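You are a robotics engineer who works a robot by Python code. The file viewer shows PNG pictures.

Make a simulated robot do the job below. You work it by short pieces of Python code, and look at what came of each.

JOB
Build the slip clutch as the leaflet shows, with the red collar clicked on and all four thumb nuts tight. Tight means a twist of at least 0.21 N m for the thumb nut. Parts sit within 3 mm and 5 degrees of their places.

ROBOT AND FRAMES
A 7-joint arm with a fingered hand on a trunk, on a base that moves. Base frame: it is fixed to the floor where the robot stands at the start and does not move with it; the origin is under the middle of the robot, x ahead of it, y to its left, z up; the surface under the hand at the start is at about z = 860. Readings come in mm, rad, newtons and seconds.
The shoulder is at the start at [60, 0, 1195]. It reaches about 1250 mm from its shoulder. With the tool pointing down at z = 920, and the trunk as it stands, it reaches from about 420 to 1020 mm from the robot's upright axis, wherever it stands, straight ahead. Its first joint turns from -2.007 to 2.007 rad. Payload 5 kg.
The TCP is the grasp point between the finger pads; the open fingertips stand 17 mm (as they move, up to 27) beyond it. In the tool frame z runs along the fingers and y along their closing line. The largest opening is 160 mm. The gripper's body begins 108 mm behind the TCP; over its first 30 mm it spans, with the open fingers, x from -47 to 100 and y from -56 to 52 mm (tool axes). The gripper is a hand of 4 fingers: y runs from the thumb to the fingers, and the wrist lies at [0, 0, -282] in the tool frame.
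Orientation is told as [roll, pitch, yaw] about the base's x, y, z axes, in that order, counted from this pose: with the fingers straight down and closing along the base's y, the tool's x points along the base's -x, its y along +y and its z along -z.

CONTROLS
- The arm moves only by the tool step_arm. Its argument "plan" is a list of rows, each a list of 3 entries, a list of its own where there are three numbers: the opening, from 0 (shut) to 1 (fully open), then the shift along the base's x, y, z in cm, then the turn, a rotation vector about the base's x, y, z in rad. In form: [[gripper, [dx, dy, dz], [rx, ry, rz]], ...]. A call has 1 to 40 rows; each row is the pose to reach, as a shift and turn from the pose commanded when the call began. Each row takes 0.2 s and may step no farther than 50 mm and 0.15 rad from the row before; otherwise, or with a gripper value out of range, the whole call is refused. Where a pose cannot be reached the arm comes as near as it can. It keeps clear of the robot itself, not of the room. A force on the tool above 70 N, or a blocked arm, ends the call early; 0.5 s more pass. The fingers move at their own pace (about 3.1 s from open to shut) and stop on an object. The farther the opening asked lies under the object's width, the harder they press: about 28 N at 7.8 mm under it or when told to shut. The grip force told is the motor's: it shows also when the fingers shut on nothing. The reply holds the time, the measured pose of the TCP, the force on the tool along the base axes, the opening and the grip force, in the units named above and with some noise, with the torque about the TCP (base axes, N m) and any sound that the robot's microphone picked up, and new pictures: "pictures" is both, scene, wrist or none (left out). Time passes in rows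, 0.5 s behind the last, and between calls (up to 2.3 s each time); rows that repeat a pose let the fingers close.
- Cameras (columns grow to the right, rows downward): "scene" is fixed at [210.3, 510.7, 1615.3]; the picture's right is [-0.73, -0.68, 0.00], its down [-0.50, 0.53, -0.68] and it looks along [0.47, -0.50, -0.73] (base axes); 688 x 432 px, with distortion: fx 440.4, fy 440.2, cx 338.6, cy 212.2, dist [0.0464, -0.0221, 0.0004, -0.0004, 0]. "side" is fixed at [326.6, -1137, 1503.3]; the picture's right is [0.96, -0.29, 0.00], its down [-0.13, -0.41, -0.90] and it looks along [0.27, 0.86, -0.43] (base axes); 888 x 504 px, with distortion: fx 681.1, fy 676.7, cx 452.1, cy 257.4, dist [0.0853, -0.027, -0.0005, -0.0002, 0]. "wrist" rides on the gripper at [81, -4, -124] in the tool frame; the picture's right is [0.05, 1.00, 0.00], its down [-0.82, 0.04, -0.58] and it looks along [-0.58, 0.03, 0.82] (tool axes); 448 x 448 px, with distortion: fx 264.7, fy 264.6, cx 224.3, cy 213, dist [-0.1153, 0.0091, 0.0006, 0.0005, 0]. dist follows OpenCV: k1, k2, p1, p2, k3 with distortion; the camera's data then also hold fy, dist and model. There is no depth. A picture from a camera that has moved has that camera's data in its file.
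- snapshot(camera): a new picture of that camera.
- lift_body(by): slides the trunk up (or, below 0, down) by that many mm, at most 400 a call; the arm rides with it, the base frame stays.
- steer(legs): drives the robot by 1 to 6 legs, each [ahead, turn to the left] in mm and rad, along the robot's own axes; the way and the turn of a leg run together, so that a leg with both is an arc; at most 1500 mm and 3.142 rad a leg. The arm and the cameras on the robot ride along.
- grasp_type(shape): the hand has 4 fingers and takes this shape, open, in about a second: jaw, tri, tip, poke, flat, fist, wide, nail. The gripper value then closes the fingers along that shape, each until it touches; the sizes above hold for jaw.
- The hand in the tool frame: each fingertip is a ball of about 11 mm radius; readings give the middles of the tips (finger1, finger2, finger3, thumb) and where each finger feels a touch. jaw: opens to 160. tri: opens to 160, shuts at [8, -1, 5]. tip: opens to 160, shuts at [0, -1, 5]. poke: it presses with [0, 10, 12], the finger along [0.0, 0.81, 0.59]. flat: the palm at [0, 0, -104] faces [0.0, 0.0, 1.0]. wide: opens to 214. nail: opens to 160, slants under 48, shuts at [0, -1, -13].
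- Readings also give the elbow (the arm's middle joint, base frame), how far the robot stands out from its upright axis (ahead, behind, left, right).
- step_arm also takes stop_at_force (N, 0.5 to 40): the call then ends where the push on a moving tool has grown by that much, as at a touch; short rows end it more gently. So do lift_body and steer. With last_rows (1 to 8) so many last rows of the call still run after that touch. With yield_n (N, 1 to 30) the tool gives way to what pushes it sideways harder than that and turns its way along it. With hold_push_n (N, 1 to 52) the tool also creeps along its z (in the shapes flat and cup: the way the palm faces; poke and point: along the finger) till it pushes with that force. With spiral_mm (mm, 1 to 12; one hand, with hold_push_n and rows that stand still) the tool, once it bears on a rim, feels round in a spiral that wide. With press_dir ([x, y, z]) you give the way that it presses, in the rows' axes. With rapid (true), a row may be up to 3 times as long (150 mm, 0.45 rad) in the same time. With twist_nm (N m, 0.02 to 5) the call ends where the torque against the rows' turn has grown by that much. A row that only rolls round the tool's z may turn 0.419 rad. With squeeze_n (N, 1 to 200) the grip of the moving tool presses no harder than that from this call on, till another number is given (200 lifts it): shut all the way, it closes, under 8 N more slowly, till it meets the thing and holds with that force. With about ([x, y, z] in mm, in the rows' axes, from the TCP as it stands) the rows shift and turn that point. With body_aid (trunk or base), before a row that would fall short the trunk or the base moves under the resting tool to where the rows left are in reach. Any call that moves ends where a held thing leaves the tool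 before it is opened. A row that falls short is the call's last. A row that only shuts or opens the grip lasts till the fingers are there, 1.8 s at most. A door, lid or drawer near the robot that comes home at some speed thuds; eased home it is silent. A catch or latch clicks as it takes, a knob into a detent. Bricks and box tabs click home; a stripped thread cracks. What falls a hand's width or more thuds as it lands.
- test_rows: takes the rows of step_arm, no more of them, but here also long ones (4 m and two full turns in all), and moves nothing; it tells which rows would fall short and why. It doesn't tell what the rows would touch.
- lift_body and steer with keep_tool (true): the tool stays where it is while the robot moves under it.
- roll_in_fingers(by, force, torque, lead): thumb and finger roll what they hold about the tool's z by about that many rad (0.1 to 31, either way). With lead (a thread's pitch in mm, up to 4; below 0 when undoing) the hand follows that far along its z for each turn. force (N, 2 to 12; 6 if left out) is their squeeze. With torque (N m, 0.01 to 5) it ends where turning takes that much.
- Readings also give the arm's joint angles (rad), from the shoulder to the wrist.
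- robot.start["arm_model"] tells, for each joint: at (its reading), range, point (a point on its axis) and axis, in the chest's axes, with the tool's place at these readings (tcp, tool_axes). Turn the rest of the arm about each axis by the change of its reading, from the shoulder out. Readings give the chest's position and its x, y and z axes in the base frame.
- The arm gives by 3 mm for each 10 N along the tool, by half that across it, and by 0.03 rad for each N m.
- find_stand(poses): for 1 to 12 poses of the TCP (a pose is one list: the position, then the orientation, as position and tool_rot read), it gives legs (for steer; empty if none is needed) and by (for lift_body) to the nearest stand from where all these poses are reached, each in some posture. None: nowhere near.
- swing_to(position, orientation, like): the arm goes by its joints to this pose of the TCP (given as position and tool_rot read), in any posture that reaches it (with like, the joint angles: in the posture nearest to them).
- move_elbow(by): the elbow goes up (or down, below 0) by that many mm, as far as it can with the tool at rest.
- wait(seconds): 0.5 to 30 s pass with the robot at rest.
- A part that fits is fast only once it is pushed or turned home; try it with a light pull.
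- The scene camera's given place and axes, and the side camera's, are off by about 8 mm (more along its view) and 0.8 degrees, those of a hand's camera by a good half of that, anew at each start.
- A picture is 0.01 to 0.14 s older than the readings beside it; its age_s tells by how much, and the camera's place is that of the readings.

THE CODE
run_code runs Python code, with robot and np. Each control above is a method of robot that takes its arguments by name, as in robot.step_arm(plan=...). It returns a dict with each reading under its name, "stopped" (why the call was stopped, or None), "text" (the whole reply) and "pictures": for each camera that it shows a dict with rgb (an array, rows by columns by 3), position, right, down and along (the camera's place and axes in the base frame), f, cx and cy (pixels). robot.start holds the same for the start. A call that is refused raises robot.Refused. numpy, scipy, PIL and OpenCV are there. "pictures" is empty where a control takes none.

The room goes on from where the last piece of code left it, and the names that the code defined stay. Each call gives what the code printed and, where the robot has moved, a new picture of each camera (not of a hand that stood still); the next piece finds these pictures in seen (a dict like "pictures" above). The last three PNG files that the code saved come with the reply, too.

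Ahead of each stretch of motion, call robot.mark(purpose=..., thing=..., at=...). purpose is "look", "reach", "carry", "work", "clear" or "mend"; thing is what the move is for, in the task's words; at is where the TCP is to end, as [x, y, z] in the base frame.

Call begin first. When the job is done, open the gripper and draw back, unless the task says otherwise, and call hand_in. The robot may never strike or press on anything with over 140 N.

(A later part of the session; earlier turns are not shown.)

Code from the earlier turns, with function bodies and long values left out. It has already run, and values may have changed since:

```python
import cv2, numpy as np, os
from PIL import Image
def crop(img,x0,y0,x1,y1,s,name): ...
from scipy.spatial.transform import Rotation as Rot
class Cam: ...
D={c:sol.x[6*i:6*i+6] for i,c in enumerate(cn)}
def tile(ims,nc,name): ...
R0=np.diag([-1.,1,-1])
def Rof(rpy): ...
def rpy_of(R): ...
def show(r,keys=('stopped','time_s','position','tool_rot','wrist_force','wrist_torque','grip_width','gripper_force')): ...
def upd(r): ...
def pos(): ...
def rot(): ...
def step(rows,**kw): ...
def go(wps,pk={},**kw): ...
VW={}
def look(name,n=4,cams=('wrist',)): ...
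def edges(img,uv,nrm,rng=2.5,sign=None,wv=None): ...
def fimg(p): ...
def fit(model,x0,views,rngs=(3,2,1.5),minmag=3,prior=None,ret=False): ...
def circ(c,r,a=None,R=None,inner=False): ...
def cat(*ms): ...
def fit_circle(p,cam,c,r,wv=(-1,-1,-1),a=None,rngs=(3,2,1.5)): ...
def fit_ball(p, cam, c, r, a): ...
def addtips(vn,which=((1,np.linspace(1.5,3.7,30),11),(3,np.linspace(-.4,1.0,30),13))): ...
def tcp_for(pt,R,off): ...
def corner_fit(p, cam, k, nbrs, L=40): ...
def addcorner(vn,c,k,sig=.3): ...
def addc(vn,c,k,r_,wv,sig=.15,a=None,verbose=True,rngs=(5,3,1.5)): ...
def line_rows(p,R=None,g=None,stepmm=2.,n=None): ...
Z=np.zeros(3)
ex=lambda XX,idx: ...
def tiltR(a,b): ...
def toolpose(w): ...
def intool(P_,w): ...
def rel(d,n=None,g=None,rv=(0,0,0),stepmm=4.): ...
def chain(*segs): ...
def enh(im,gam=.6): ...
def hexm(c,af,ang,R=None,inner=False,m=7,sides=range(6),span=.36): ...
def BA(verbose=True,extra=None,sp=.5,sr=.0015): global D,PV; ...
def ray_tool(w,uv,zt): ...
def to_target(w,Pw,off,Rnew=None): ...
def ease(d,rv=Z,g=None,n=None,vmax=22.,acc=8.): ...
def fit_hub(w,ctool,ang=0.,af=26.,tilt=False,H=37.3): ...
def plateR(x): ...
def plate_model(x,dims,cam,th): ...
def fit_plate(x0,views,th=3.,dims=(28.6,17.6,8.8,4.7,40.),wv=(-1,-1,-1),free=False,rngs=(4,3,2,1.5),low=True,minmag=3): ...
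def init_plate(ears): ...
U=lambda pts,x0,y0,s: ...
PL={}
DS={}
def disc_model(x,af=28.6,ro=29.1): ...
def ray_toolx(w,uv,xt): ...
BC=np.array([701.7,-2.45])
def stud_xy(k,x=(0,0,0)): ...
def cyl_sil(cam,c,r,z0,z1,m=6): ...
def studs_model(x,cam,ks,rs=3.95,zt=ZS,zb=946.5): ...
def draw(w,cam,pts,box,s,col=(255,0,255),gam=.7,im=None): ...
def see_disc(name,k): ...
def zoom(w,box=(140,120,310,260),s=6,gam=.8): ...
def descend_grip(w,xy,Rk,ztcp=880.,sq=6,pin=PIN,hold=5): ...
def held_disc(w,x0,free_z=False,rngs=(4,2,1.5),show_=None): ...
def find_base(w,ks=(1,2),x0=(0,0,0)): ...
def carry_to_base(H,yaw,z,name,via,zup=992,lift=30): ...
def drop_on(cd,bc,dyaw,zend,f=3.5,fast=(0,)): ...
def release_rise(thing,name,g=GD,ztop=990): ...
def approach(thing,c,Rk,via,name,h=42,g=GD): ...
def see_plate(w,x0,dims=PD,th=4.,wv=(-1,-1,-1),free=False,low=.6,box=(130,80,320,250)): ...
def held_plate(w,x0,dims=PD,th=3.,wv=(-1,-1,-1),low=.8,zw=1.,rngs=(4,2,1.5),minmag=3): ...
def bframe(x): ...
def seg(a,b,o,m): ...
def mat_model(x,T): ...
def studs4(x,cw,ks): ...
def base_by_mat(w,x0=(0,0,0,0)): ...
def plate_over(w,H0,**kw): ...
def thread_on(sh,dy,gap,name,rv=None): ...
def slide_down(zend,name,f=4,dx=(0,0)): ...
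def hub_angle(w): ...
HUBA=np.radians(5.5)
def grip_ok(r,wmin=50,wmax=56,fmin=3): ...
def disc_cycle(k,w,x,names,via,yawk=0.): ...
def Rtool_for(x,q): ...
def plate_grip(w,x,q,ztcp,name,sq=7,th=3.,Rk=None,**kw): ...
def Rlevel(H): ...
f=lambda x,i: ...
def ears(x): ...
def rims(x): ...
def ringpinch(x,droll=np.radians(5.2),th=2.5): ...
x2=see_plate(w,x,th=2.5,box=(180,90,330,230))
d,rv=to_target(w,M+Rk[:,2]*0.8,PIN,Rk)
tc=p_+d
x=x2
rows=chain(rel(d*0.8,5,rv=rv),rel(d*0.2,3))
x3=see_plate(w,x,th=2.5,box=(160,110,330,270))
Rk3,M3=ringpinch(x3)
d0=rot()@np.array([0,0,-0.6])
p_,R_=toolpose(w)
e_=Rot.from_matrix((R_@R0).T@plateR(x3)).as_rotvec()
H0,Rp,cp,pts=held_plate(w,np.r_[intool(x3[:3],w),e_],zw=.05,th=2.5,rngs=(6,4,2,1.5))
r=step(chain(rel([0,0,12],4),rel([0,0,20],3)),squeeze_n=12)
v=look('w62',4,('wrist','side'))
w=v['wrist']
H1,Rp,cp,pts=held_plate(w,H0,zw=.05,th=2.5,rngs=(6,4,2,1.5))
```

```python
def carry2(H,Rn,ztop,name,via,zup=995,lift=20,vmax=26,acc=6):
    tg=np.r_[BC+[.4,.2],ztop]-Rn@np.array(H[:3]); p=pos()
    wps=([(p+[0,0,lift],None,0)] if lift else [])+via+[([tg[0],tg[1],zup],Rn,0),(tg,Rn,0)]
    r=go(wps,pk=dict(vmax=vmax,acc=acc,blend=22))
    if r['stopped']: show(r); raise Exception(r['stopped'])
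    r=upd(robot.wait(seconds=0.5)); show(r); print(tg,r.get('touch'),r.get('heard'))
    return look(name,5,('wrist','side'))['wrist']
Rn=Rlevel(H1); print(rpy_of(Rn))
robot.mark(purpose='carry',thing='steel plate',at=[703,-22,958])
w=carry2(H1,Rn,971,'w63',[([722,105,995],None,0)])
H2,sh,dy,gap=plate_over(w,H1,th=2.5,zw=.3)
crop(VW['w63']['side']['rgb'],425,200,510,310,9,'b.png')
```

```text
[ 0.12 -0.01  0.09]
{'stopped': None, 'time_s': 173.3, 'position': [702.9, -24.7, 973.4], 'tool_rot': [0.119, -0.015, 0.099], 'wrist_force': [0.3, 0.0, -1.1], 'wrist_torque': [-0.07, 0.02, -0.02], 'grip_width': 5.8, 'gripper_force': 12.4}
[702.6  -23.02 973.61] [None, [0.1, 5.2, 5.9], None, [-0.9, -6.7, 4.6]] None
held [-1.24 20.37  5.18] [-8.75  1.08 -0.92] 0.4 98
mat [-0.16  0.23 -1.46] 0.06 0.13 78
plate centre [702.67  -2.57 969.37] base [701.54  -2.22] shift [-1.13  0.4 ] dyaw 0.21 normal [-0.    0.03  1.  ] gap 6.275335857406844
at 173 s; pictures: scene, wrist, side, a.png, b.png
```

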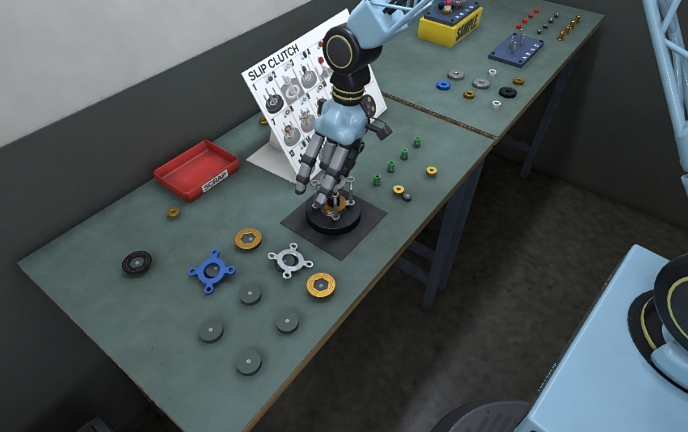

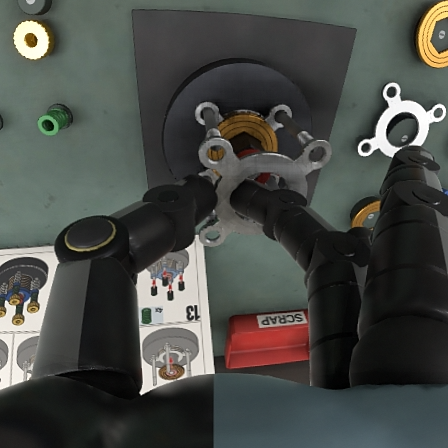

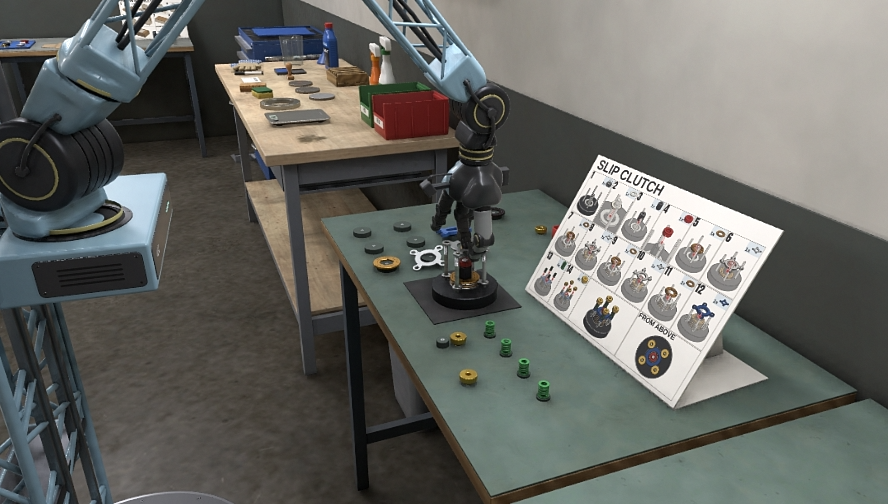

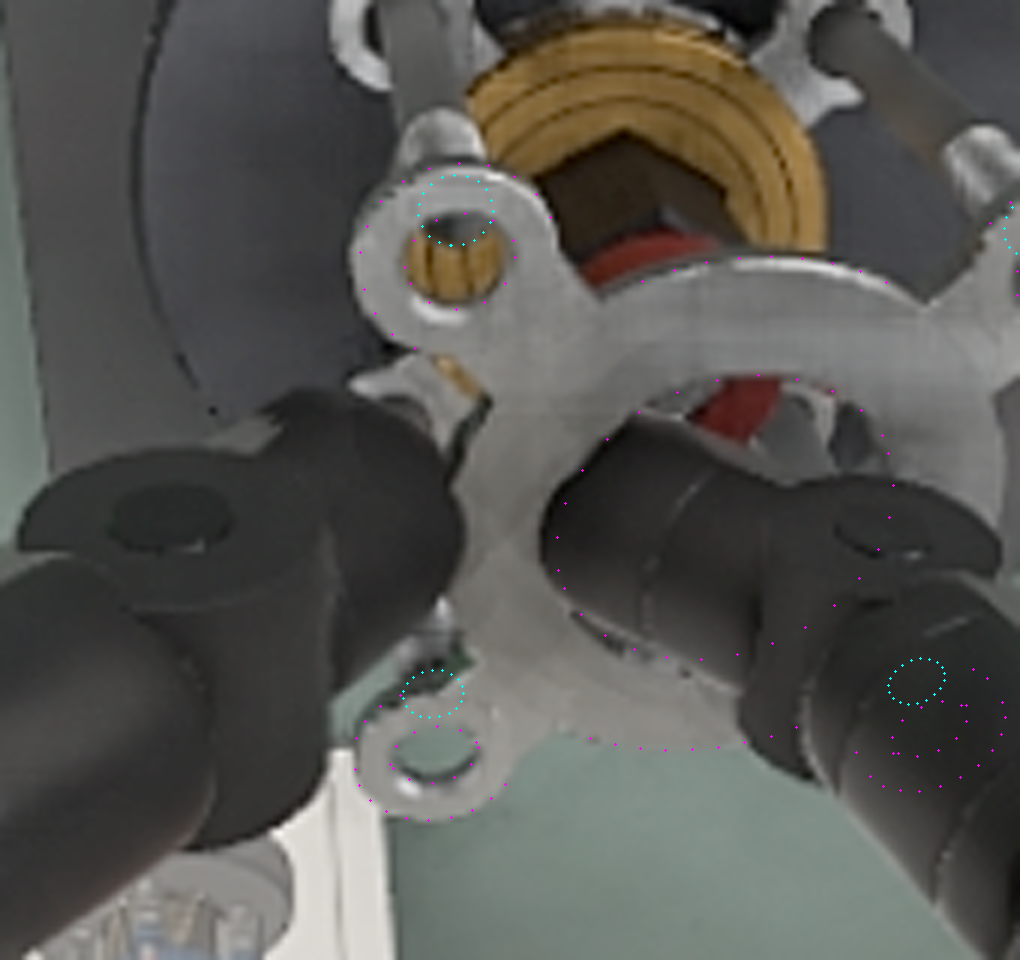

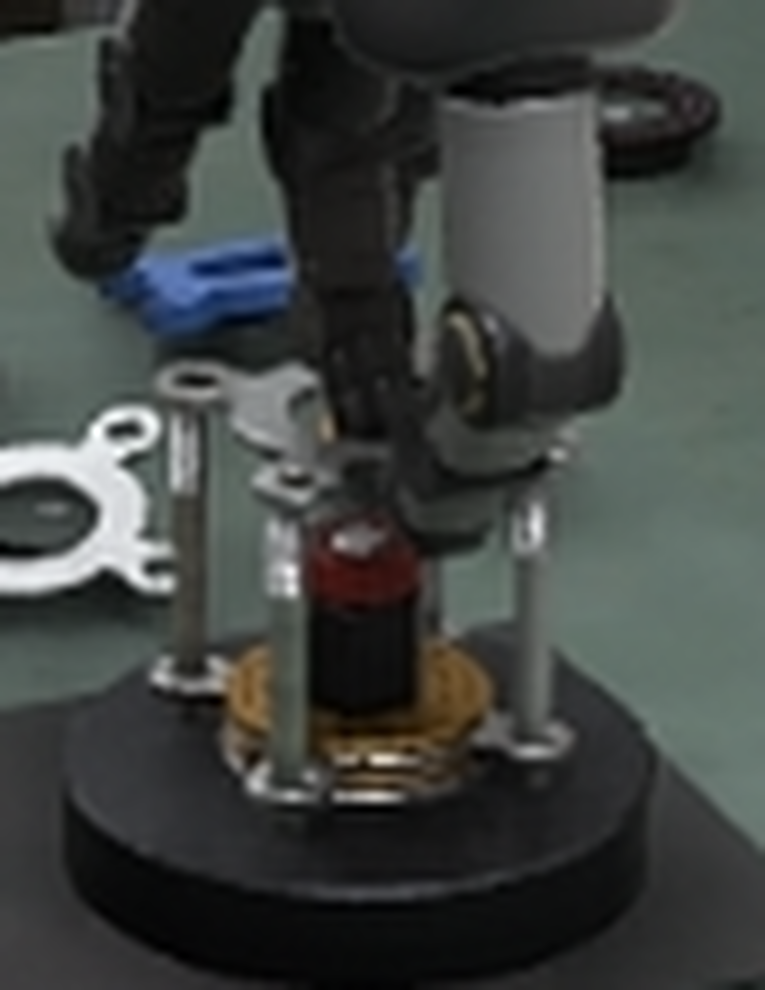

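```python
robot.mark(purpose='carry',thing='steel plate',at=[702,-24,958])
r=thread_on(sh,dy,gap,'w64',rv=np.array([0.015,0,dy]))
w=VW['w64']['wrist']; Image.fromarray(zoom(w,(160,110,345,270))).save('a.png')
```

```text
{'stopped': None, 'time_s': 175.3, 'position': [701.8, -23.5, 960.2], 'tool_rot': [0.136, -0.012, 0.108], 'wrist_force': [0.5, 0.3, -1.0], 'wrist_torque': [-0.03, 0.01, 0.0], 'grip_width': 5.8, 'gripper_force': 12.7}
[None, [-0.5, 5.0, 5.7], None, [-0.5, -6.0, 5.1]] None
at 175 s; pictures: scene, wrist, side, b.png, a.png
```

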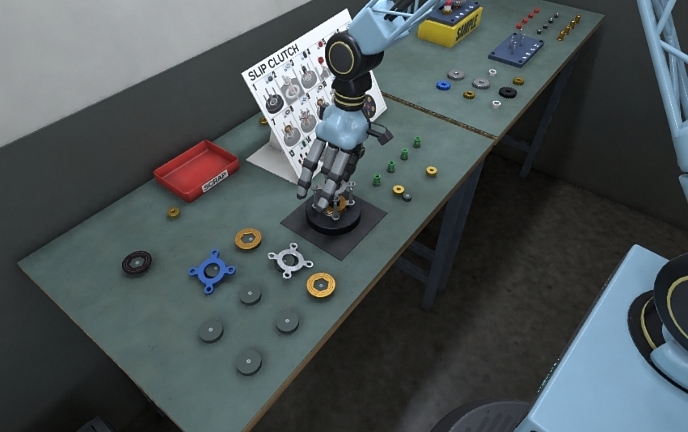

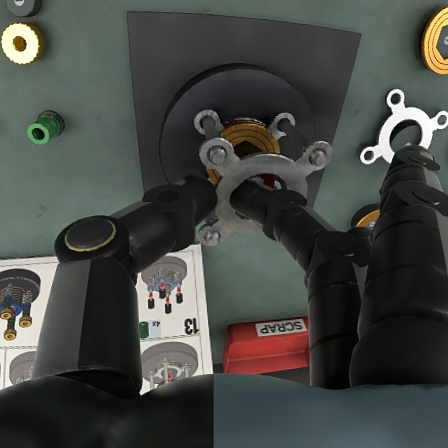

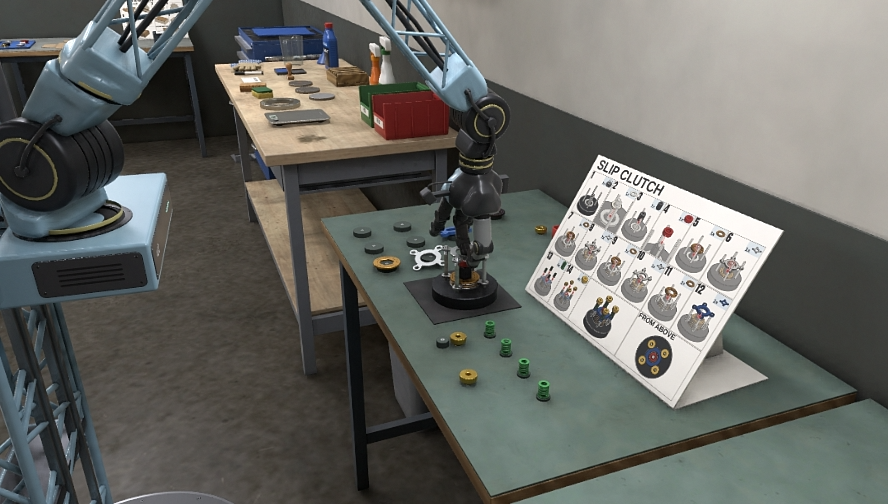

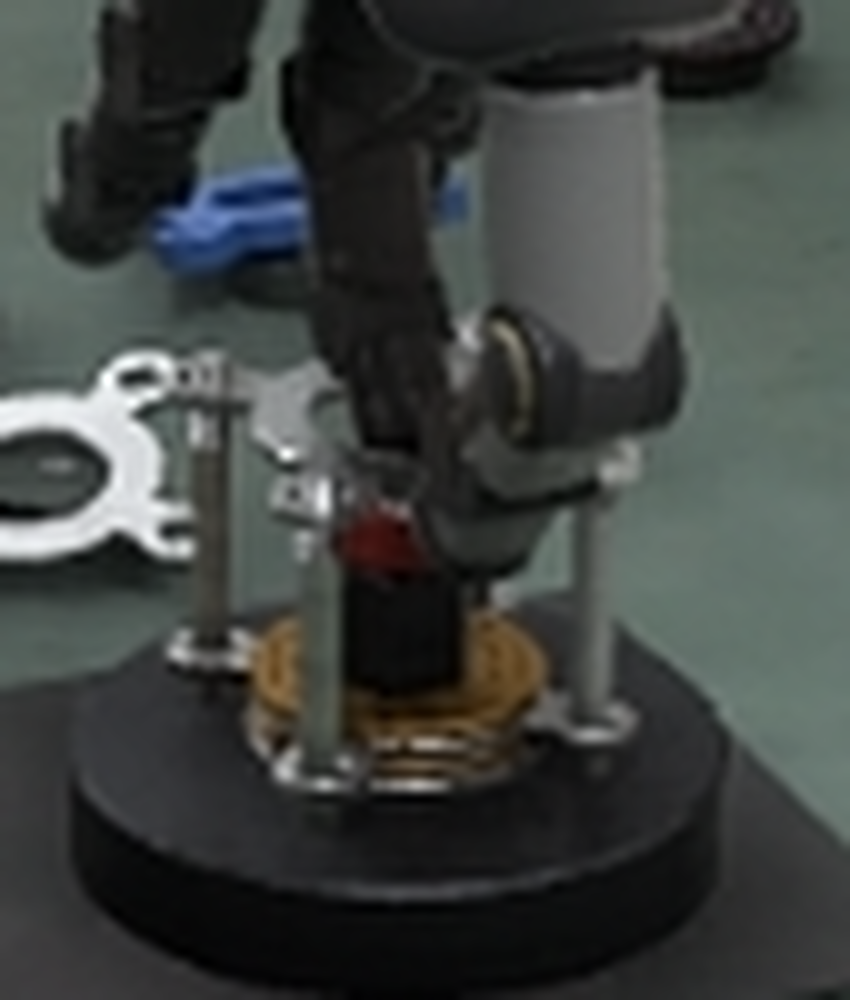

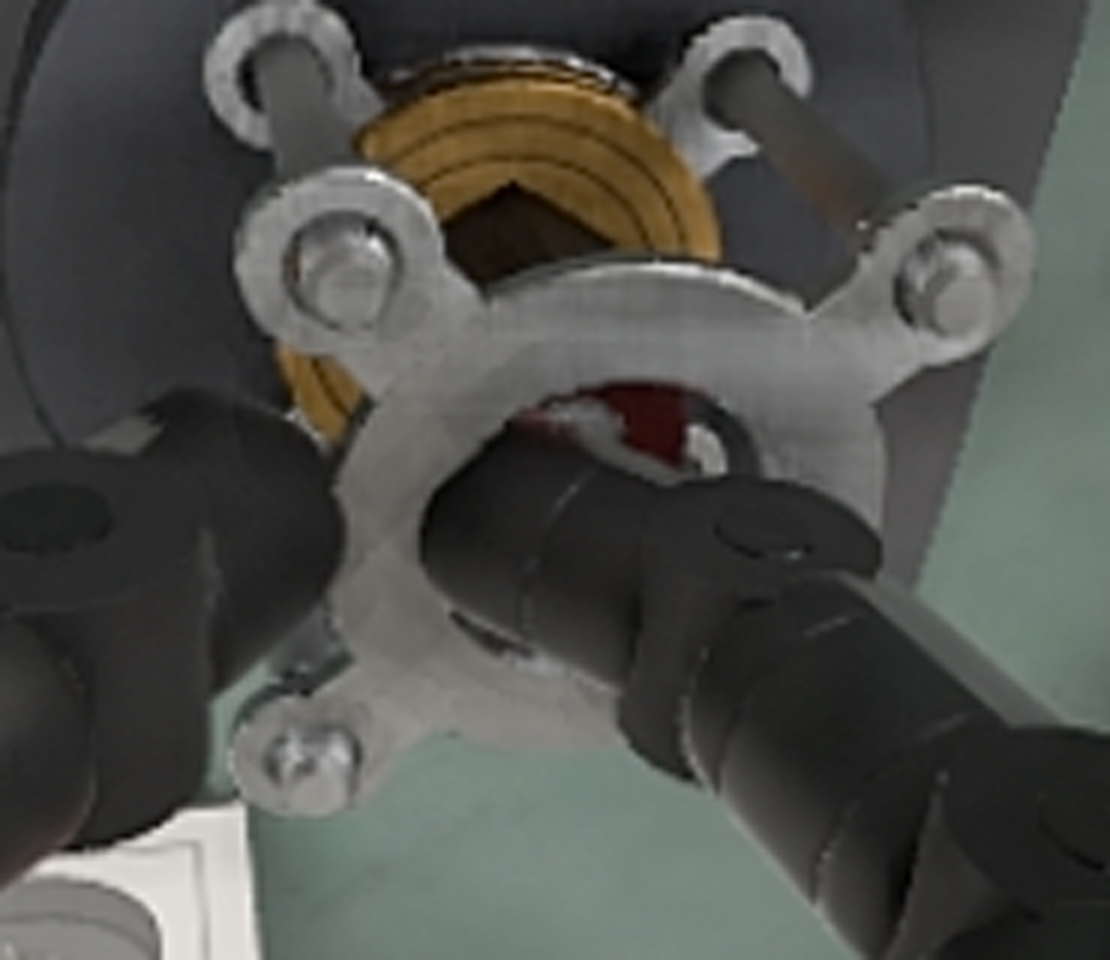

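```python
r=step(rel([0,0,-2],2),stop_at_force=3); show(r)
p=pos(); robot.mark(purpose='clear',thing='steel plate',at=[p[0],p[1],992])
r=step([[17/160,Z,Z],[18/160,Z,Z],[18/160,Z,Z]]+ease([0,0,992-p[2]],g=20/160,vmax=20,acc=8)); show(r); print(r.get('heard'))
v=look('w65',4,('wrist','side','scene'))
Image.fromarray(zoom(v['wrist'],(170,80,330,230),6)).save('a.png'); crop(v['side']['rgb'],425,210,510,310,10,'b.png')
```

```text
{'stopped': None, 'time_s': 176.0, 'position': [700.6, -23.4, 959.1], 'tool_rot': [0.136, -0.01, 0.108], 'wrist_force': [0.1, 1.3, -1.4], 'wrist_torque': [-0.01, 0.0, -0.05], 'grip_width': 5.8, 'gripper_force': 12.0}
{'stopped': None, 'time_s': 178.7, 'position': [699.3, -24.0, 990.1], 'tool_rot': [0.136, -0.012, 0.108], 'wrist_force': [-1.1, -0.1, -0.6], 'wrist_torque': [0.02, 0.03, 0.0], 'grip_width': 18.7, 'gripper_force': 0.0}
None
at 179 s; pictures: scene, wrist, side, a.png, b.png
```

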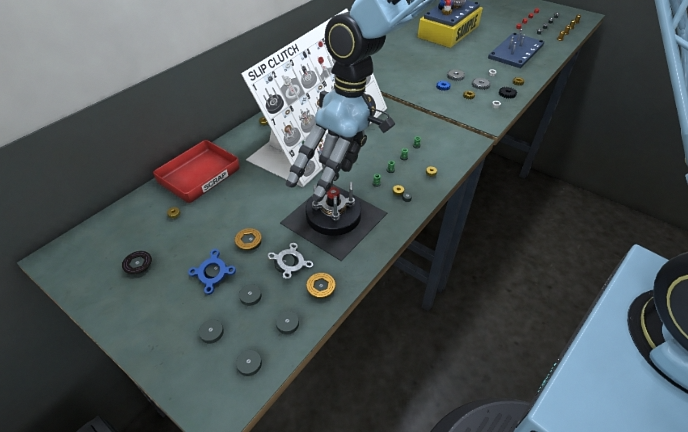

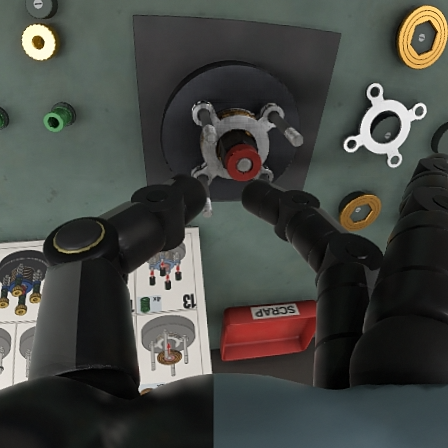

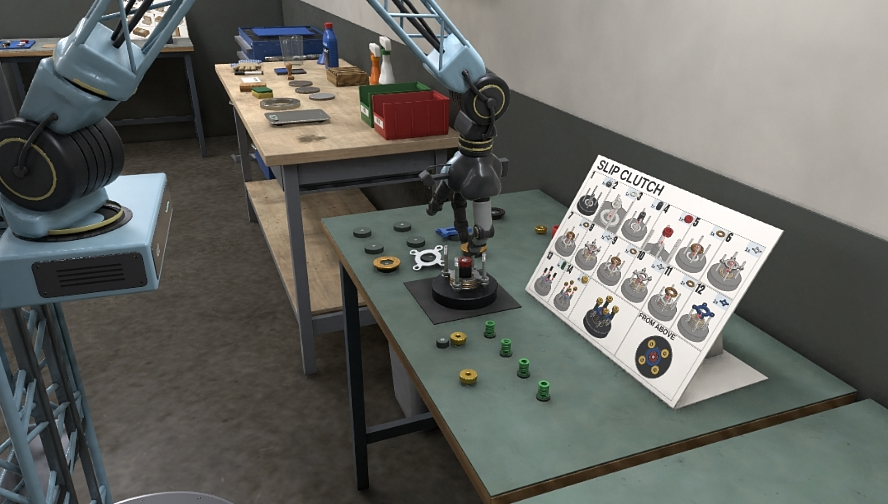

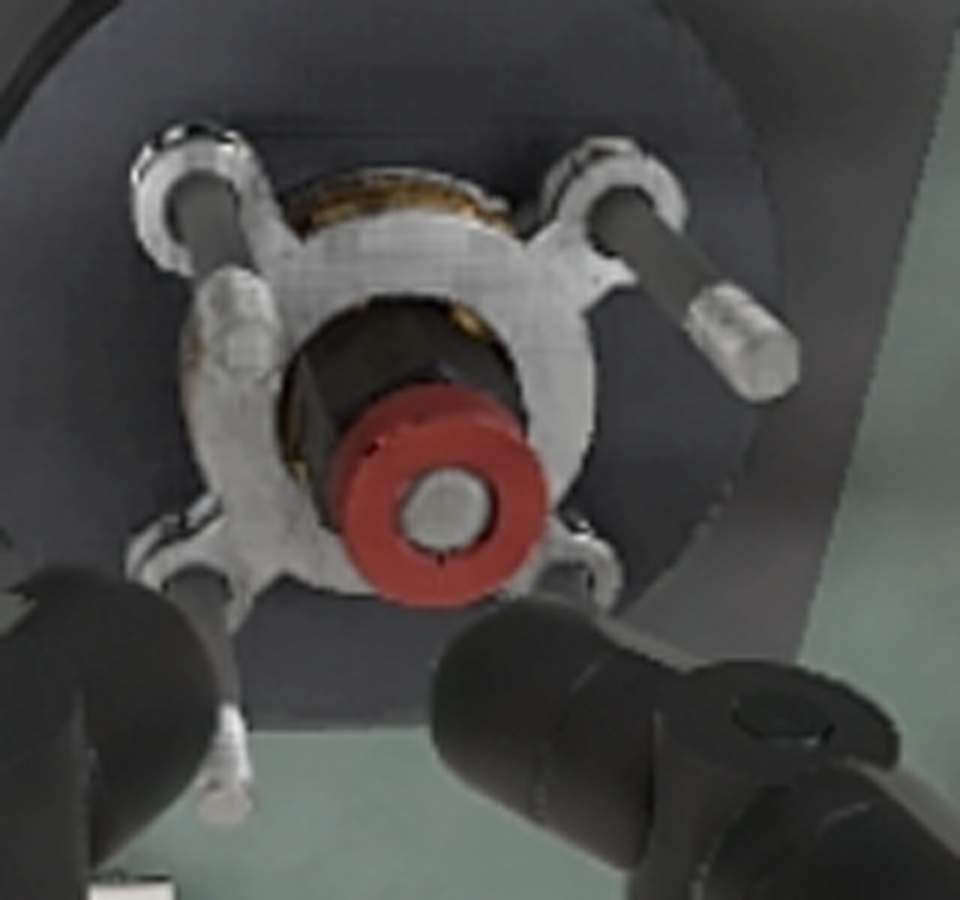

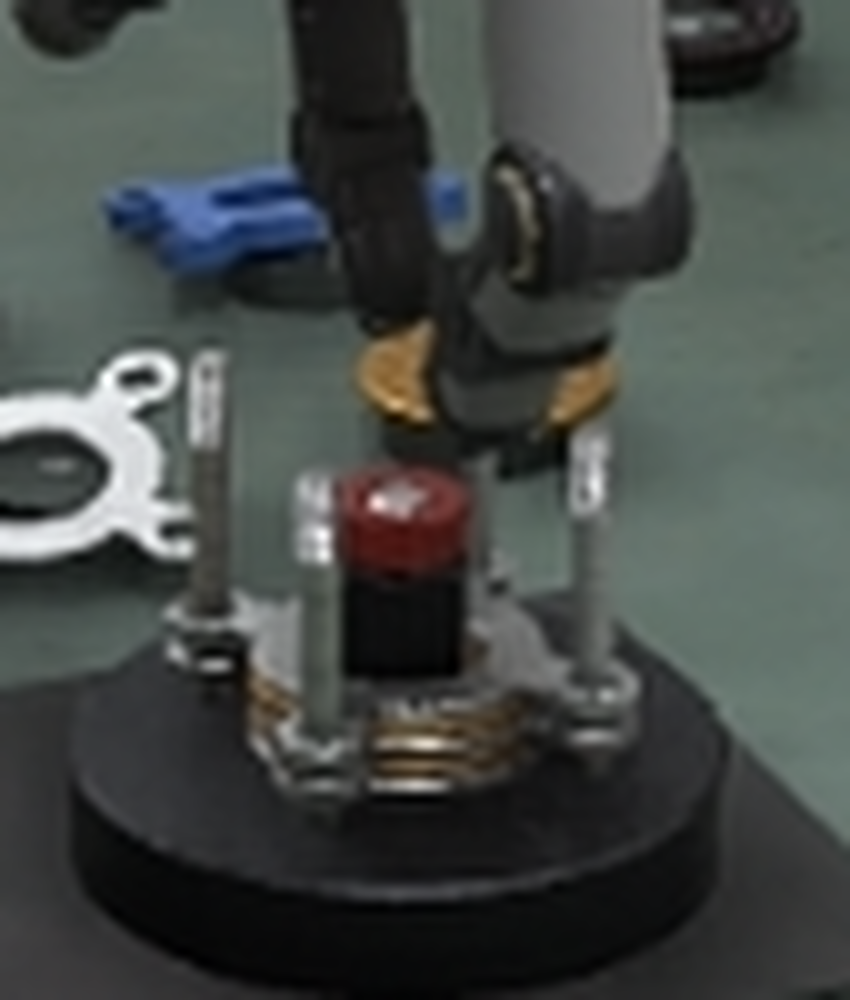

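```python
try: print(hub_angle(VW['w65']['wrist']))
except Exception as e: print(e)
print(DS['d3'],np.degrees(HUBA))
c=DS['d3'][:3].copy(); Rk=Rof([0,0,DS['d3'][5]])
w=approach('friction disc',[c[0],c[1],875],Rk,[([640,75,992],None,60/160)],'w66')
w,x=see_disc('w66','d3')
```

```text
mat [-0.74 -0.13 -1.12] -0.07 0.08 80
[700.96  -2.58  -1.12]
[579.58 162.8  875.18   0.     0.     0.09] 5.5
{'stopped': None, 'time_s': 181.4, 'position': [581.4, 166.6, 923.0], 'tool_rot': [0.004, -0.003, 0.08], 'wrist_force': [-0.1, -0.4, -0.5], 'wrist_torque': [-0.03, 0.03, -0.02], 'grip_width': 75.3, 'gripper_force': 0.0}
d3 [580.04 162.98] 4.525790655887144 [28.77 28.67] 0.19 90
at 181 s; pictures: scene, wrist, side, c.png, a.png
```

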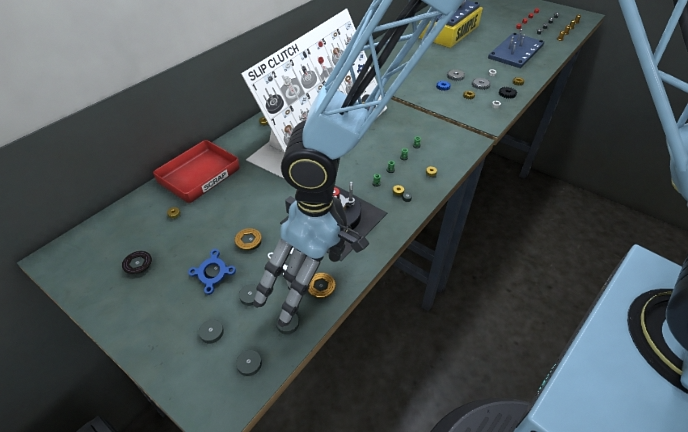

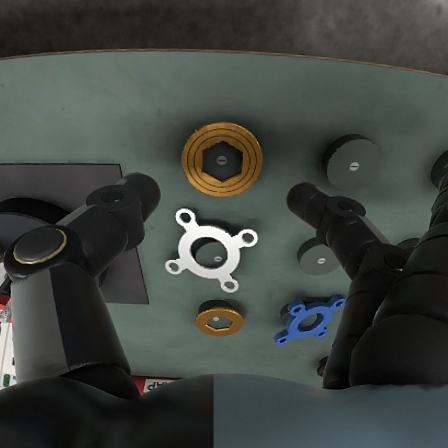

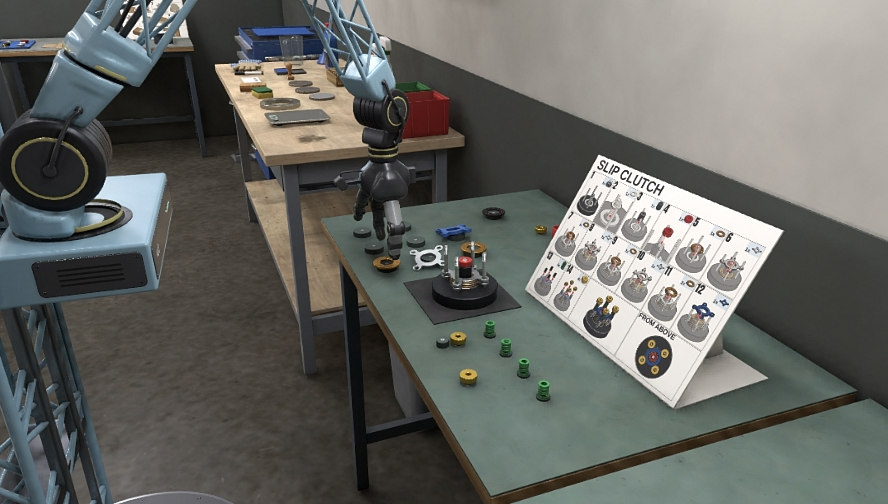

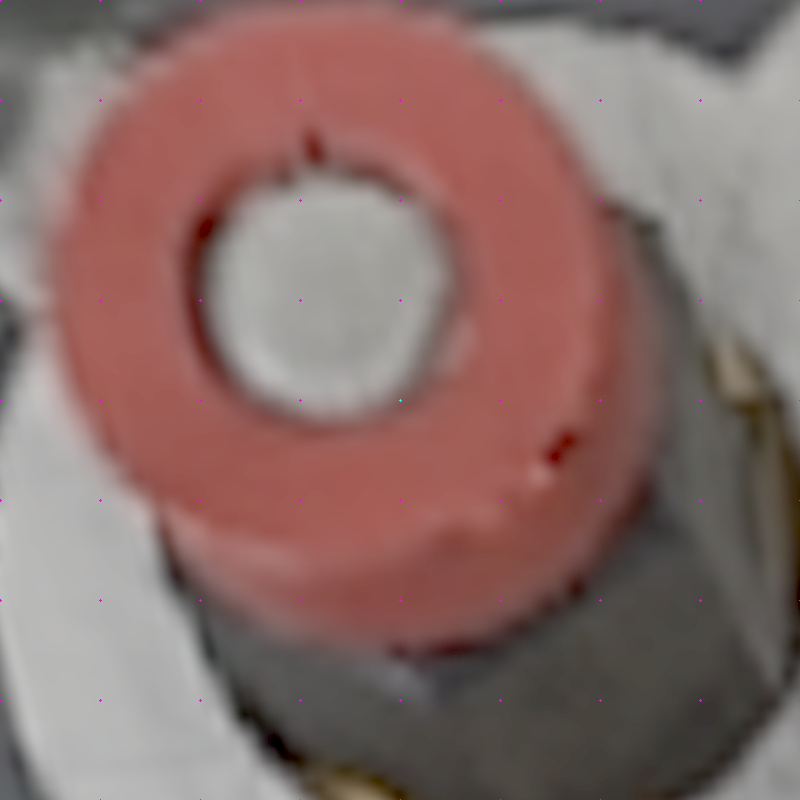

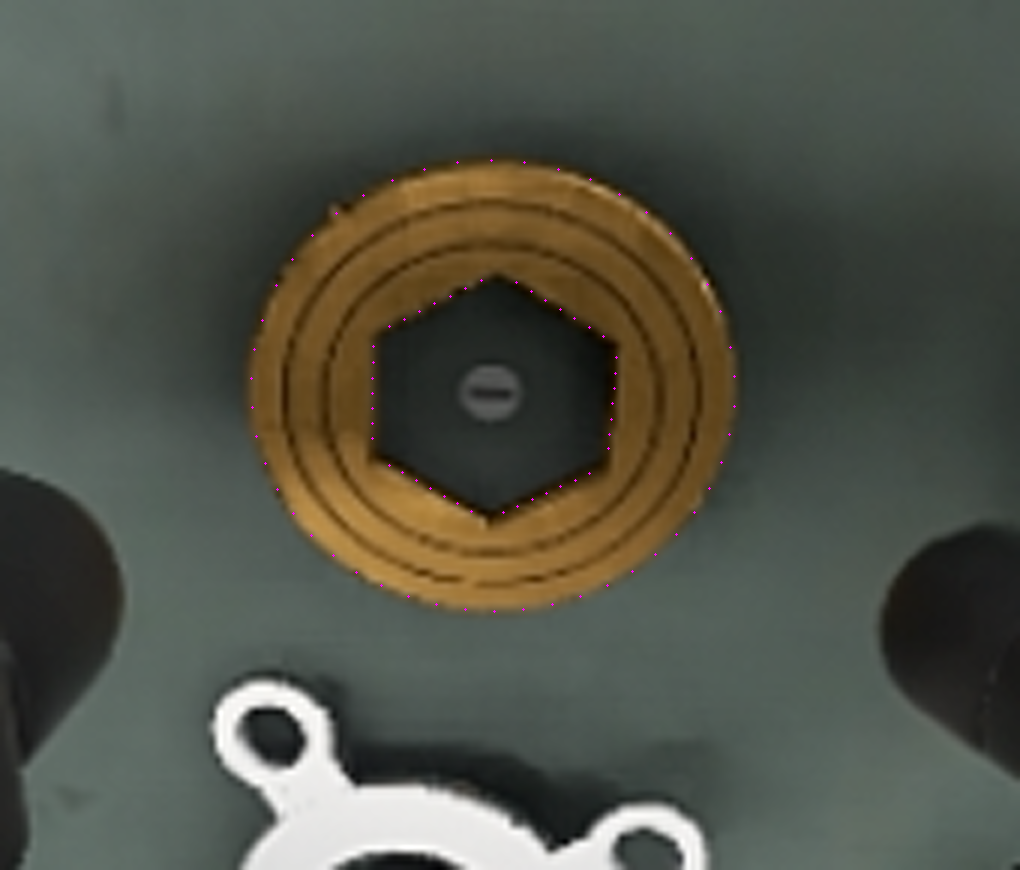

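```python
def carry_to_base(H,yaw,z,name,via,zup=992,lift=30):
    Rn=Rof([0,0,yaw]) if np.isscalar(yaw) else yaw
    tg=np.r_[BC+[.4,.2],0]-Rn@np.array(H[:3]); tg[2]=z; p=pos()
    wps=[(p+[0,0,lift],None,0)]+via+[([tg[0],tg[1],zup],Rn,0),(tg,Rn,0)]
    r=go(wps,pk=dict(vmax=28,acc=7,blend=26))
    if r['stopped']: show(r); raise Exception(r['stopped'])
    r=upd(robot.wait(seconds=0.5)); show(r); print(tg,r.get('touch'))
    return look(name,5,('wrist','side'))['wrist']
cd,bc,dy=disc_cycle('d3',w,x,['w67','w68'],[([630,95,990],None,0)])
```

```text
move [ -2.63  -0.94 -42.09] [-0.  0.  0.]
{'stopped': None, 'time_s': 185.1, 'position': [577.7, 166.1, 881.0], 'tool_rot': [0.004, -0.003, 0.08], 'wrist_force': [-1.7, 0.0, 0.6], 'wrist_torque': [0.02, 0.03, 0.04], 'grip_width': 52.9, 'gripper_force': 5.5}
[[30.6, 97.6, 4.1], [0.1, 37.2, 5.5], [-29.9, 95.8, 4.5], [0.2, -39.7, 4.4]] [None, [-0.3, 28.2, 6.2], None, [0.4, -29.2, 4.5]]
held [-1.41 -2.39  4.7 ] [-0.83  0.65  0.47] 0.22 102
{'stopped': None, 'time_s': 189.0, 'position': [699.4, -0.3, 957.2], 'tool_rot': [-0.005, 0.001, 0.093], 'wrist_force': [-0.3, -0.3, -0.2], 'wrist_torque': [0.0, -0.01, -0.01], 'grip_width': 52.9, 'gripper_force': 6.0}
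[700.49   0.   957.  ] [None, [0.0, 28.4, 6.1], None, [-0.2, -29.1, 5.5]]
held [-1.34 -2.71  4.7 ] [-0.31  1.67 -0.42] 0.21 102
base [-0.59  0.12] 0.04578148874145804 0.28 53
mat [-0.27  0.08 -0.74] 0.03 0.1 80
[701.64  -3.42 951.9 ] [701.11  -2.33] 0.7828628415827097
at 189 s; pictures: scene, wrist, side, a.png
```

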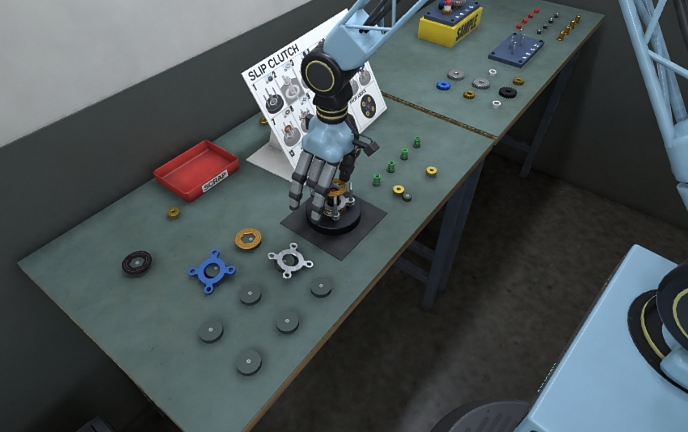

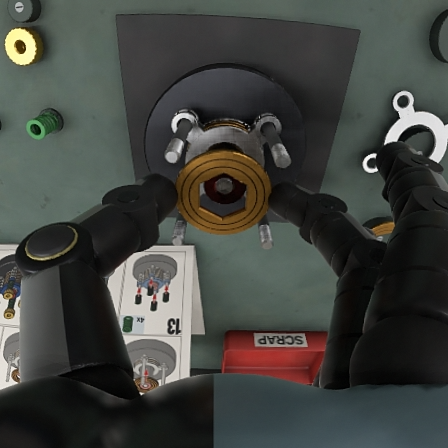

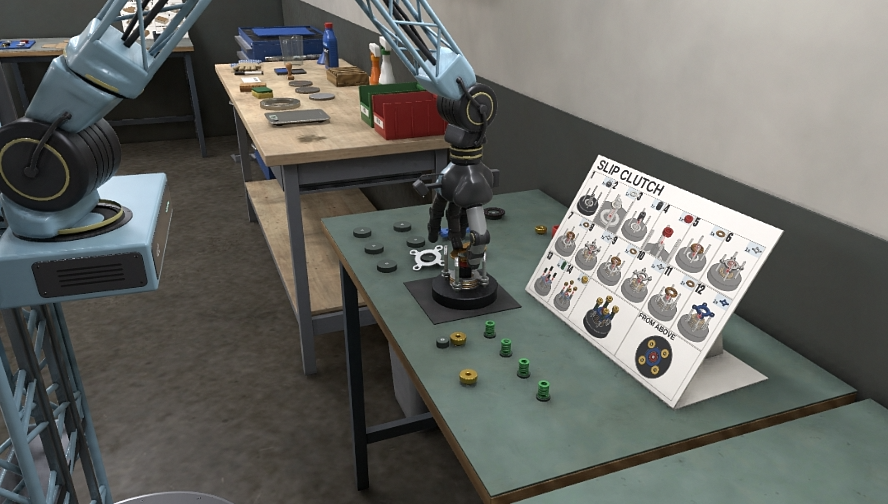

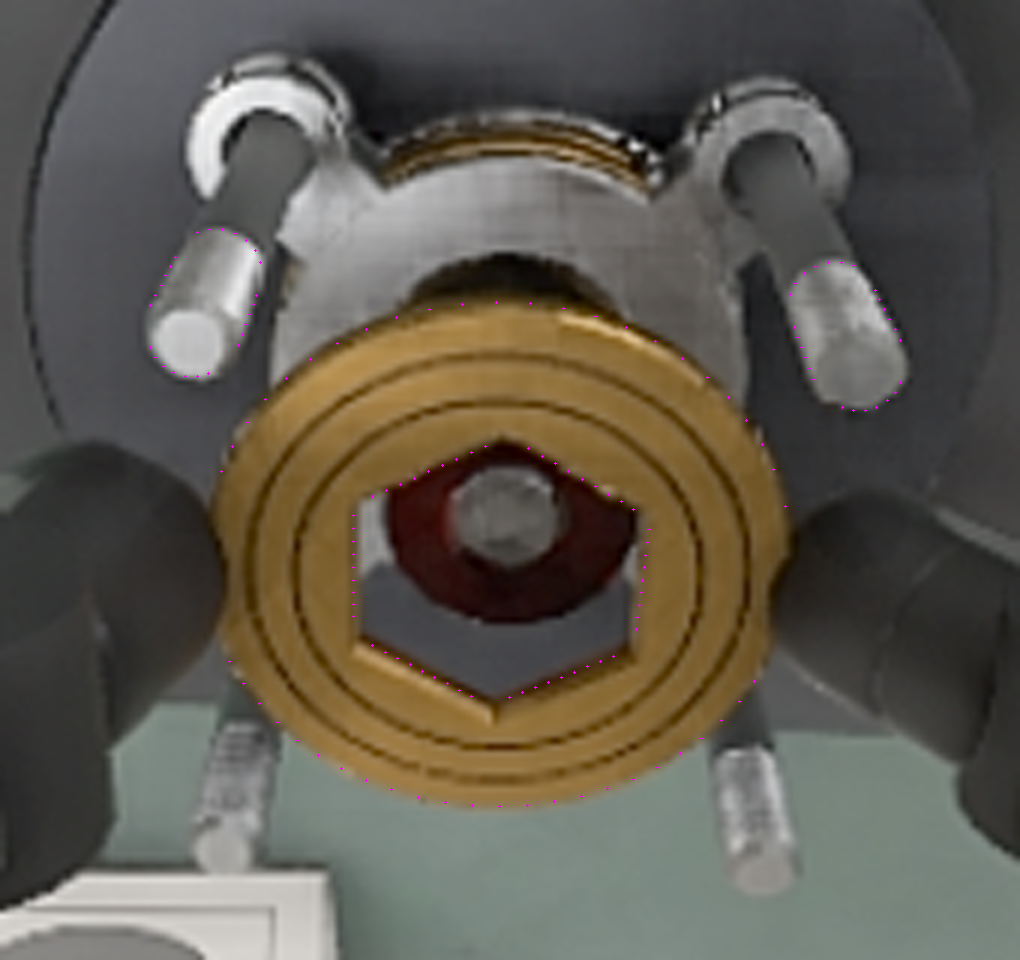

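```python
r=drop_on(cd,bc+[.15,0],dy,913.5)
v=look('w69',3,('wrist','side')); Image.fromarray(zoom(v['wrist'],(140,110,310,270))).save('a.png'); crop(v['side']['rgb'],425,210,510,310,10,'b.png')
```

```text
{'stopped': "stopped in row 16: the force on the tool changed by as much as was asked; the commanded pose now lies on the row's line, as far along as the tool got", 'time_s': 192.8, 'position': [700.1, 0.1, 916.0], 'tool_rot': [-0.005, 0.0, 0.098], 'wrist_force': [-0.7, -0.1, 0.3], 'wrist_torque': [0.0, -0.02, -0.04], 'grip_width': 53.0, 'gripper_force': 6.1}
[None, [-0.5, 27.9, 6.5], None, [-0.3, -29.0, 5.3]] None
at 193 s; pictures: scene, wrist, side, a.png, b.png
```

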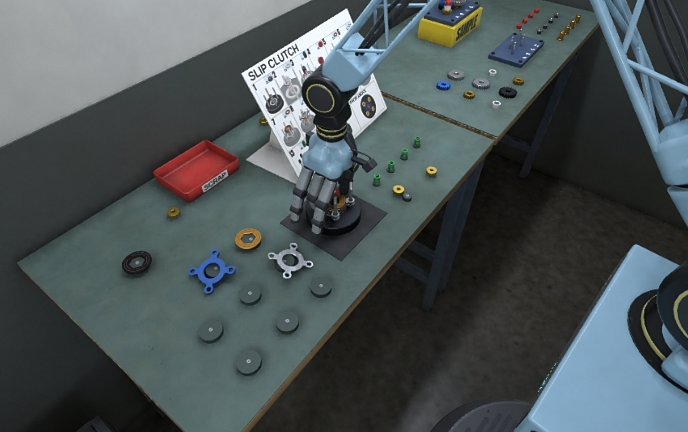

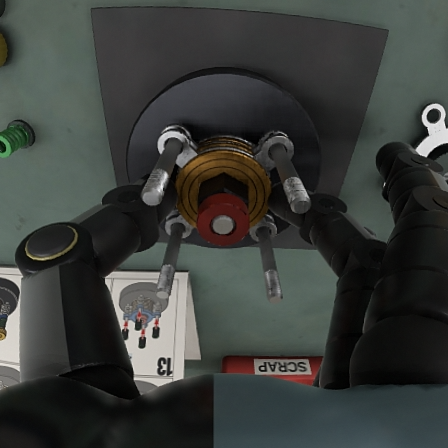

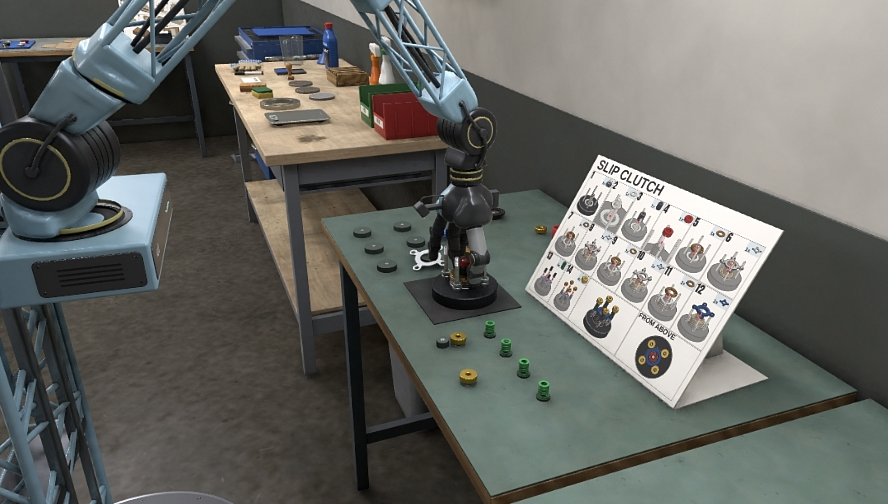

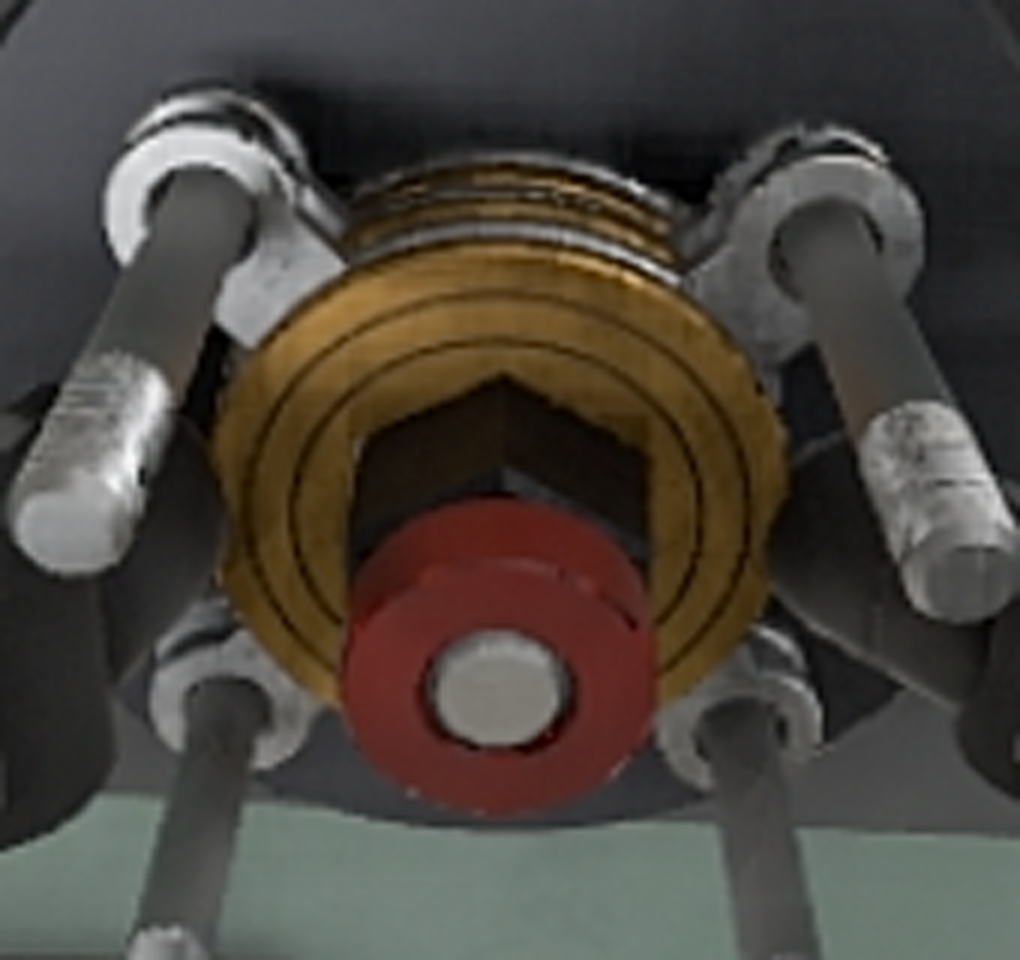

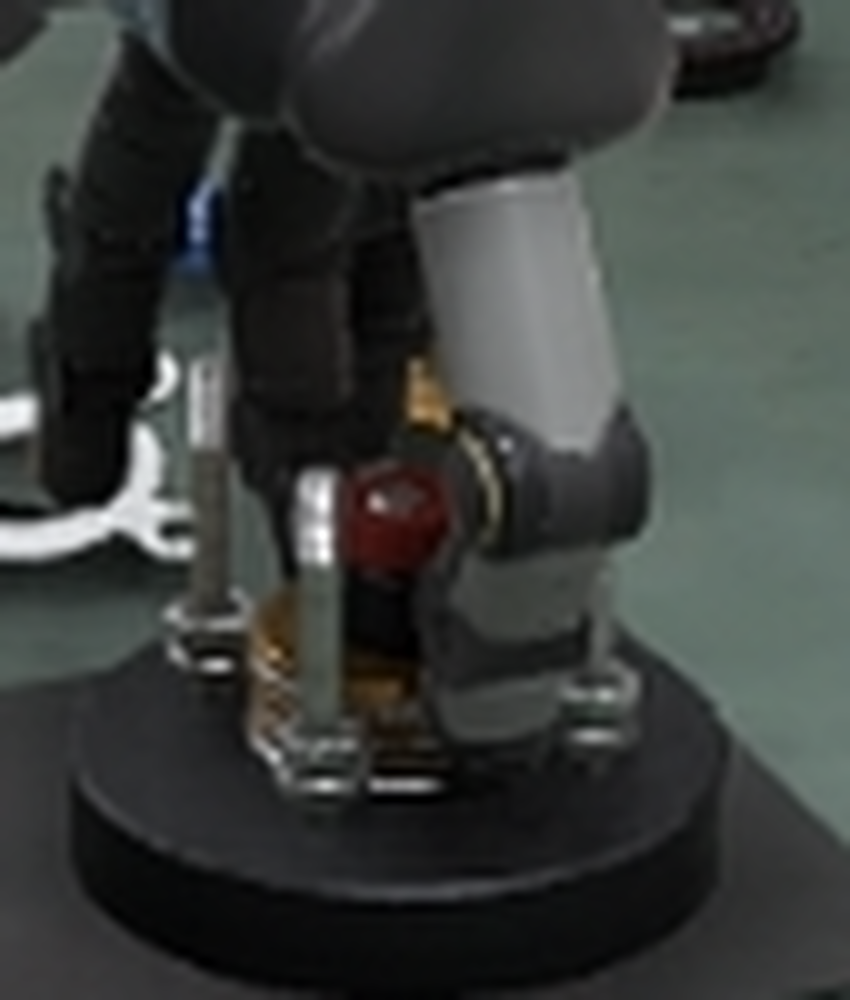

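```python
w=release_rise('friction disc','w70')
print(PL)
for nm in ['w62','w66','w70']:
    w=VW[nm]['wrist']; cw=Cam(w,D['wrist'])
    x0=np.r_[671.5,163.2,874,np.radians(10.2),np.radians(-8.4),np.radians(-7.5)]
    uv=cw.proj(x0[None,:3])[0]; print(nm,uv)
    xx=see_plate(w,x0,th=2.5,box=(int(uv[0]-70),int(max(0,uv[1]-70)),int(min(448,uv[0]+70)),int(uv[1]+70)))
    Image.open('a.png').save(f'p_{nm}.png')
tile([np.array(Image.open(f'p_{n}.png'))[::1] for n in ['w62','w66']],2,'a.png')
```

```text
{'stopped': None, 'time_s': 195.4, 'position': [699.3, 1.7, 991.7], 'tool_rot': [-0.007, -0.001, 0.099], 'wrist_force': [0.1, -0.3, 0.9], 'wrist_torque': [0.03, -0.02, -0.02], 'grip_width': 75.3, 'gripper_force': 0.1}
None
{'p1': array([671.47, 163.17, 877.29,  -0.  ,   0.  ,  -0.13]), 'p2': array([723.75, 195.63, 879.23,  -0.34,   0.03,   0.45]), 'p3': array([663.51, 377.53, 876.24,  -0.01,   0.01,   0.13]), 'pb': array([766.44, 291.18, 879.14,  -0.23,  -0.09,  -0.06])}
w62 [262.85  84.62]
plate [671.25 163.4  874.79] [10.16 -9.42 -7.5 ] [] 0.22 128
w66 [209.66 253.42]
plate [670.94 161.68 874.67] [10.18 -8.51 -7.67] [] 0.22 143
w70 [395.93 133.66]
plate [671.28 161.48 875.11] [10.01 -8.66 -7.62] [] 0.21 144
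at 195 s; pictures: scene, wrist, side, p_w66.png, p_w70.png, a.png
```

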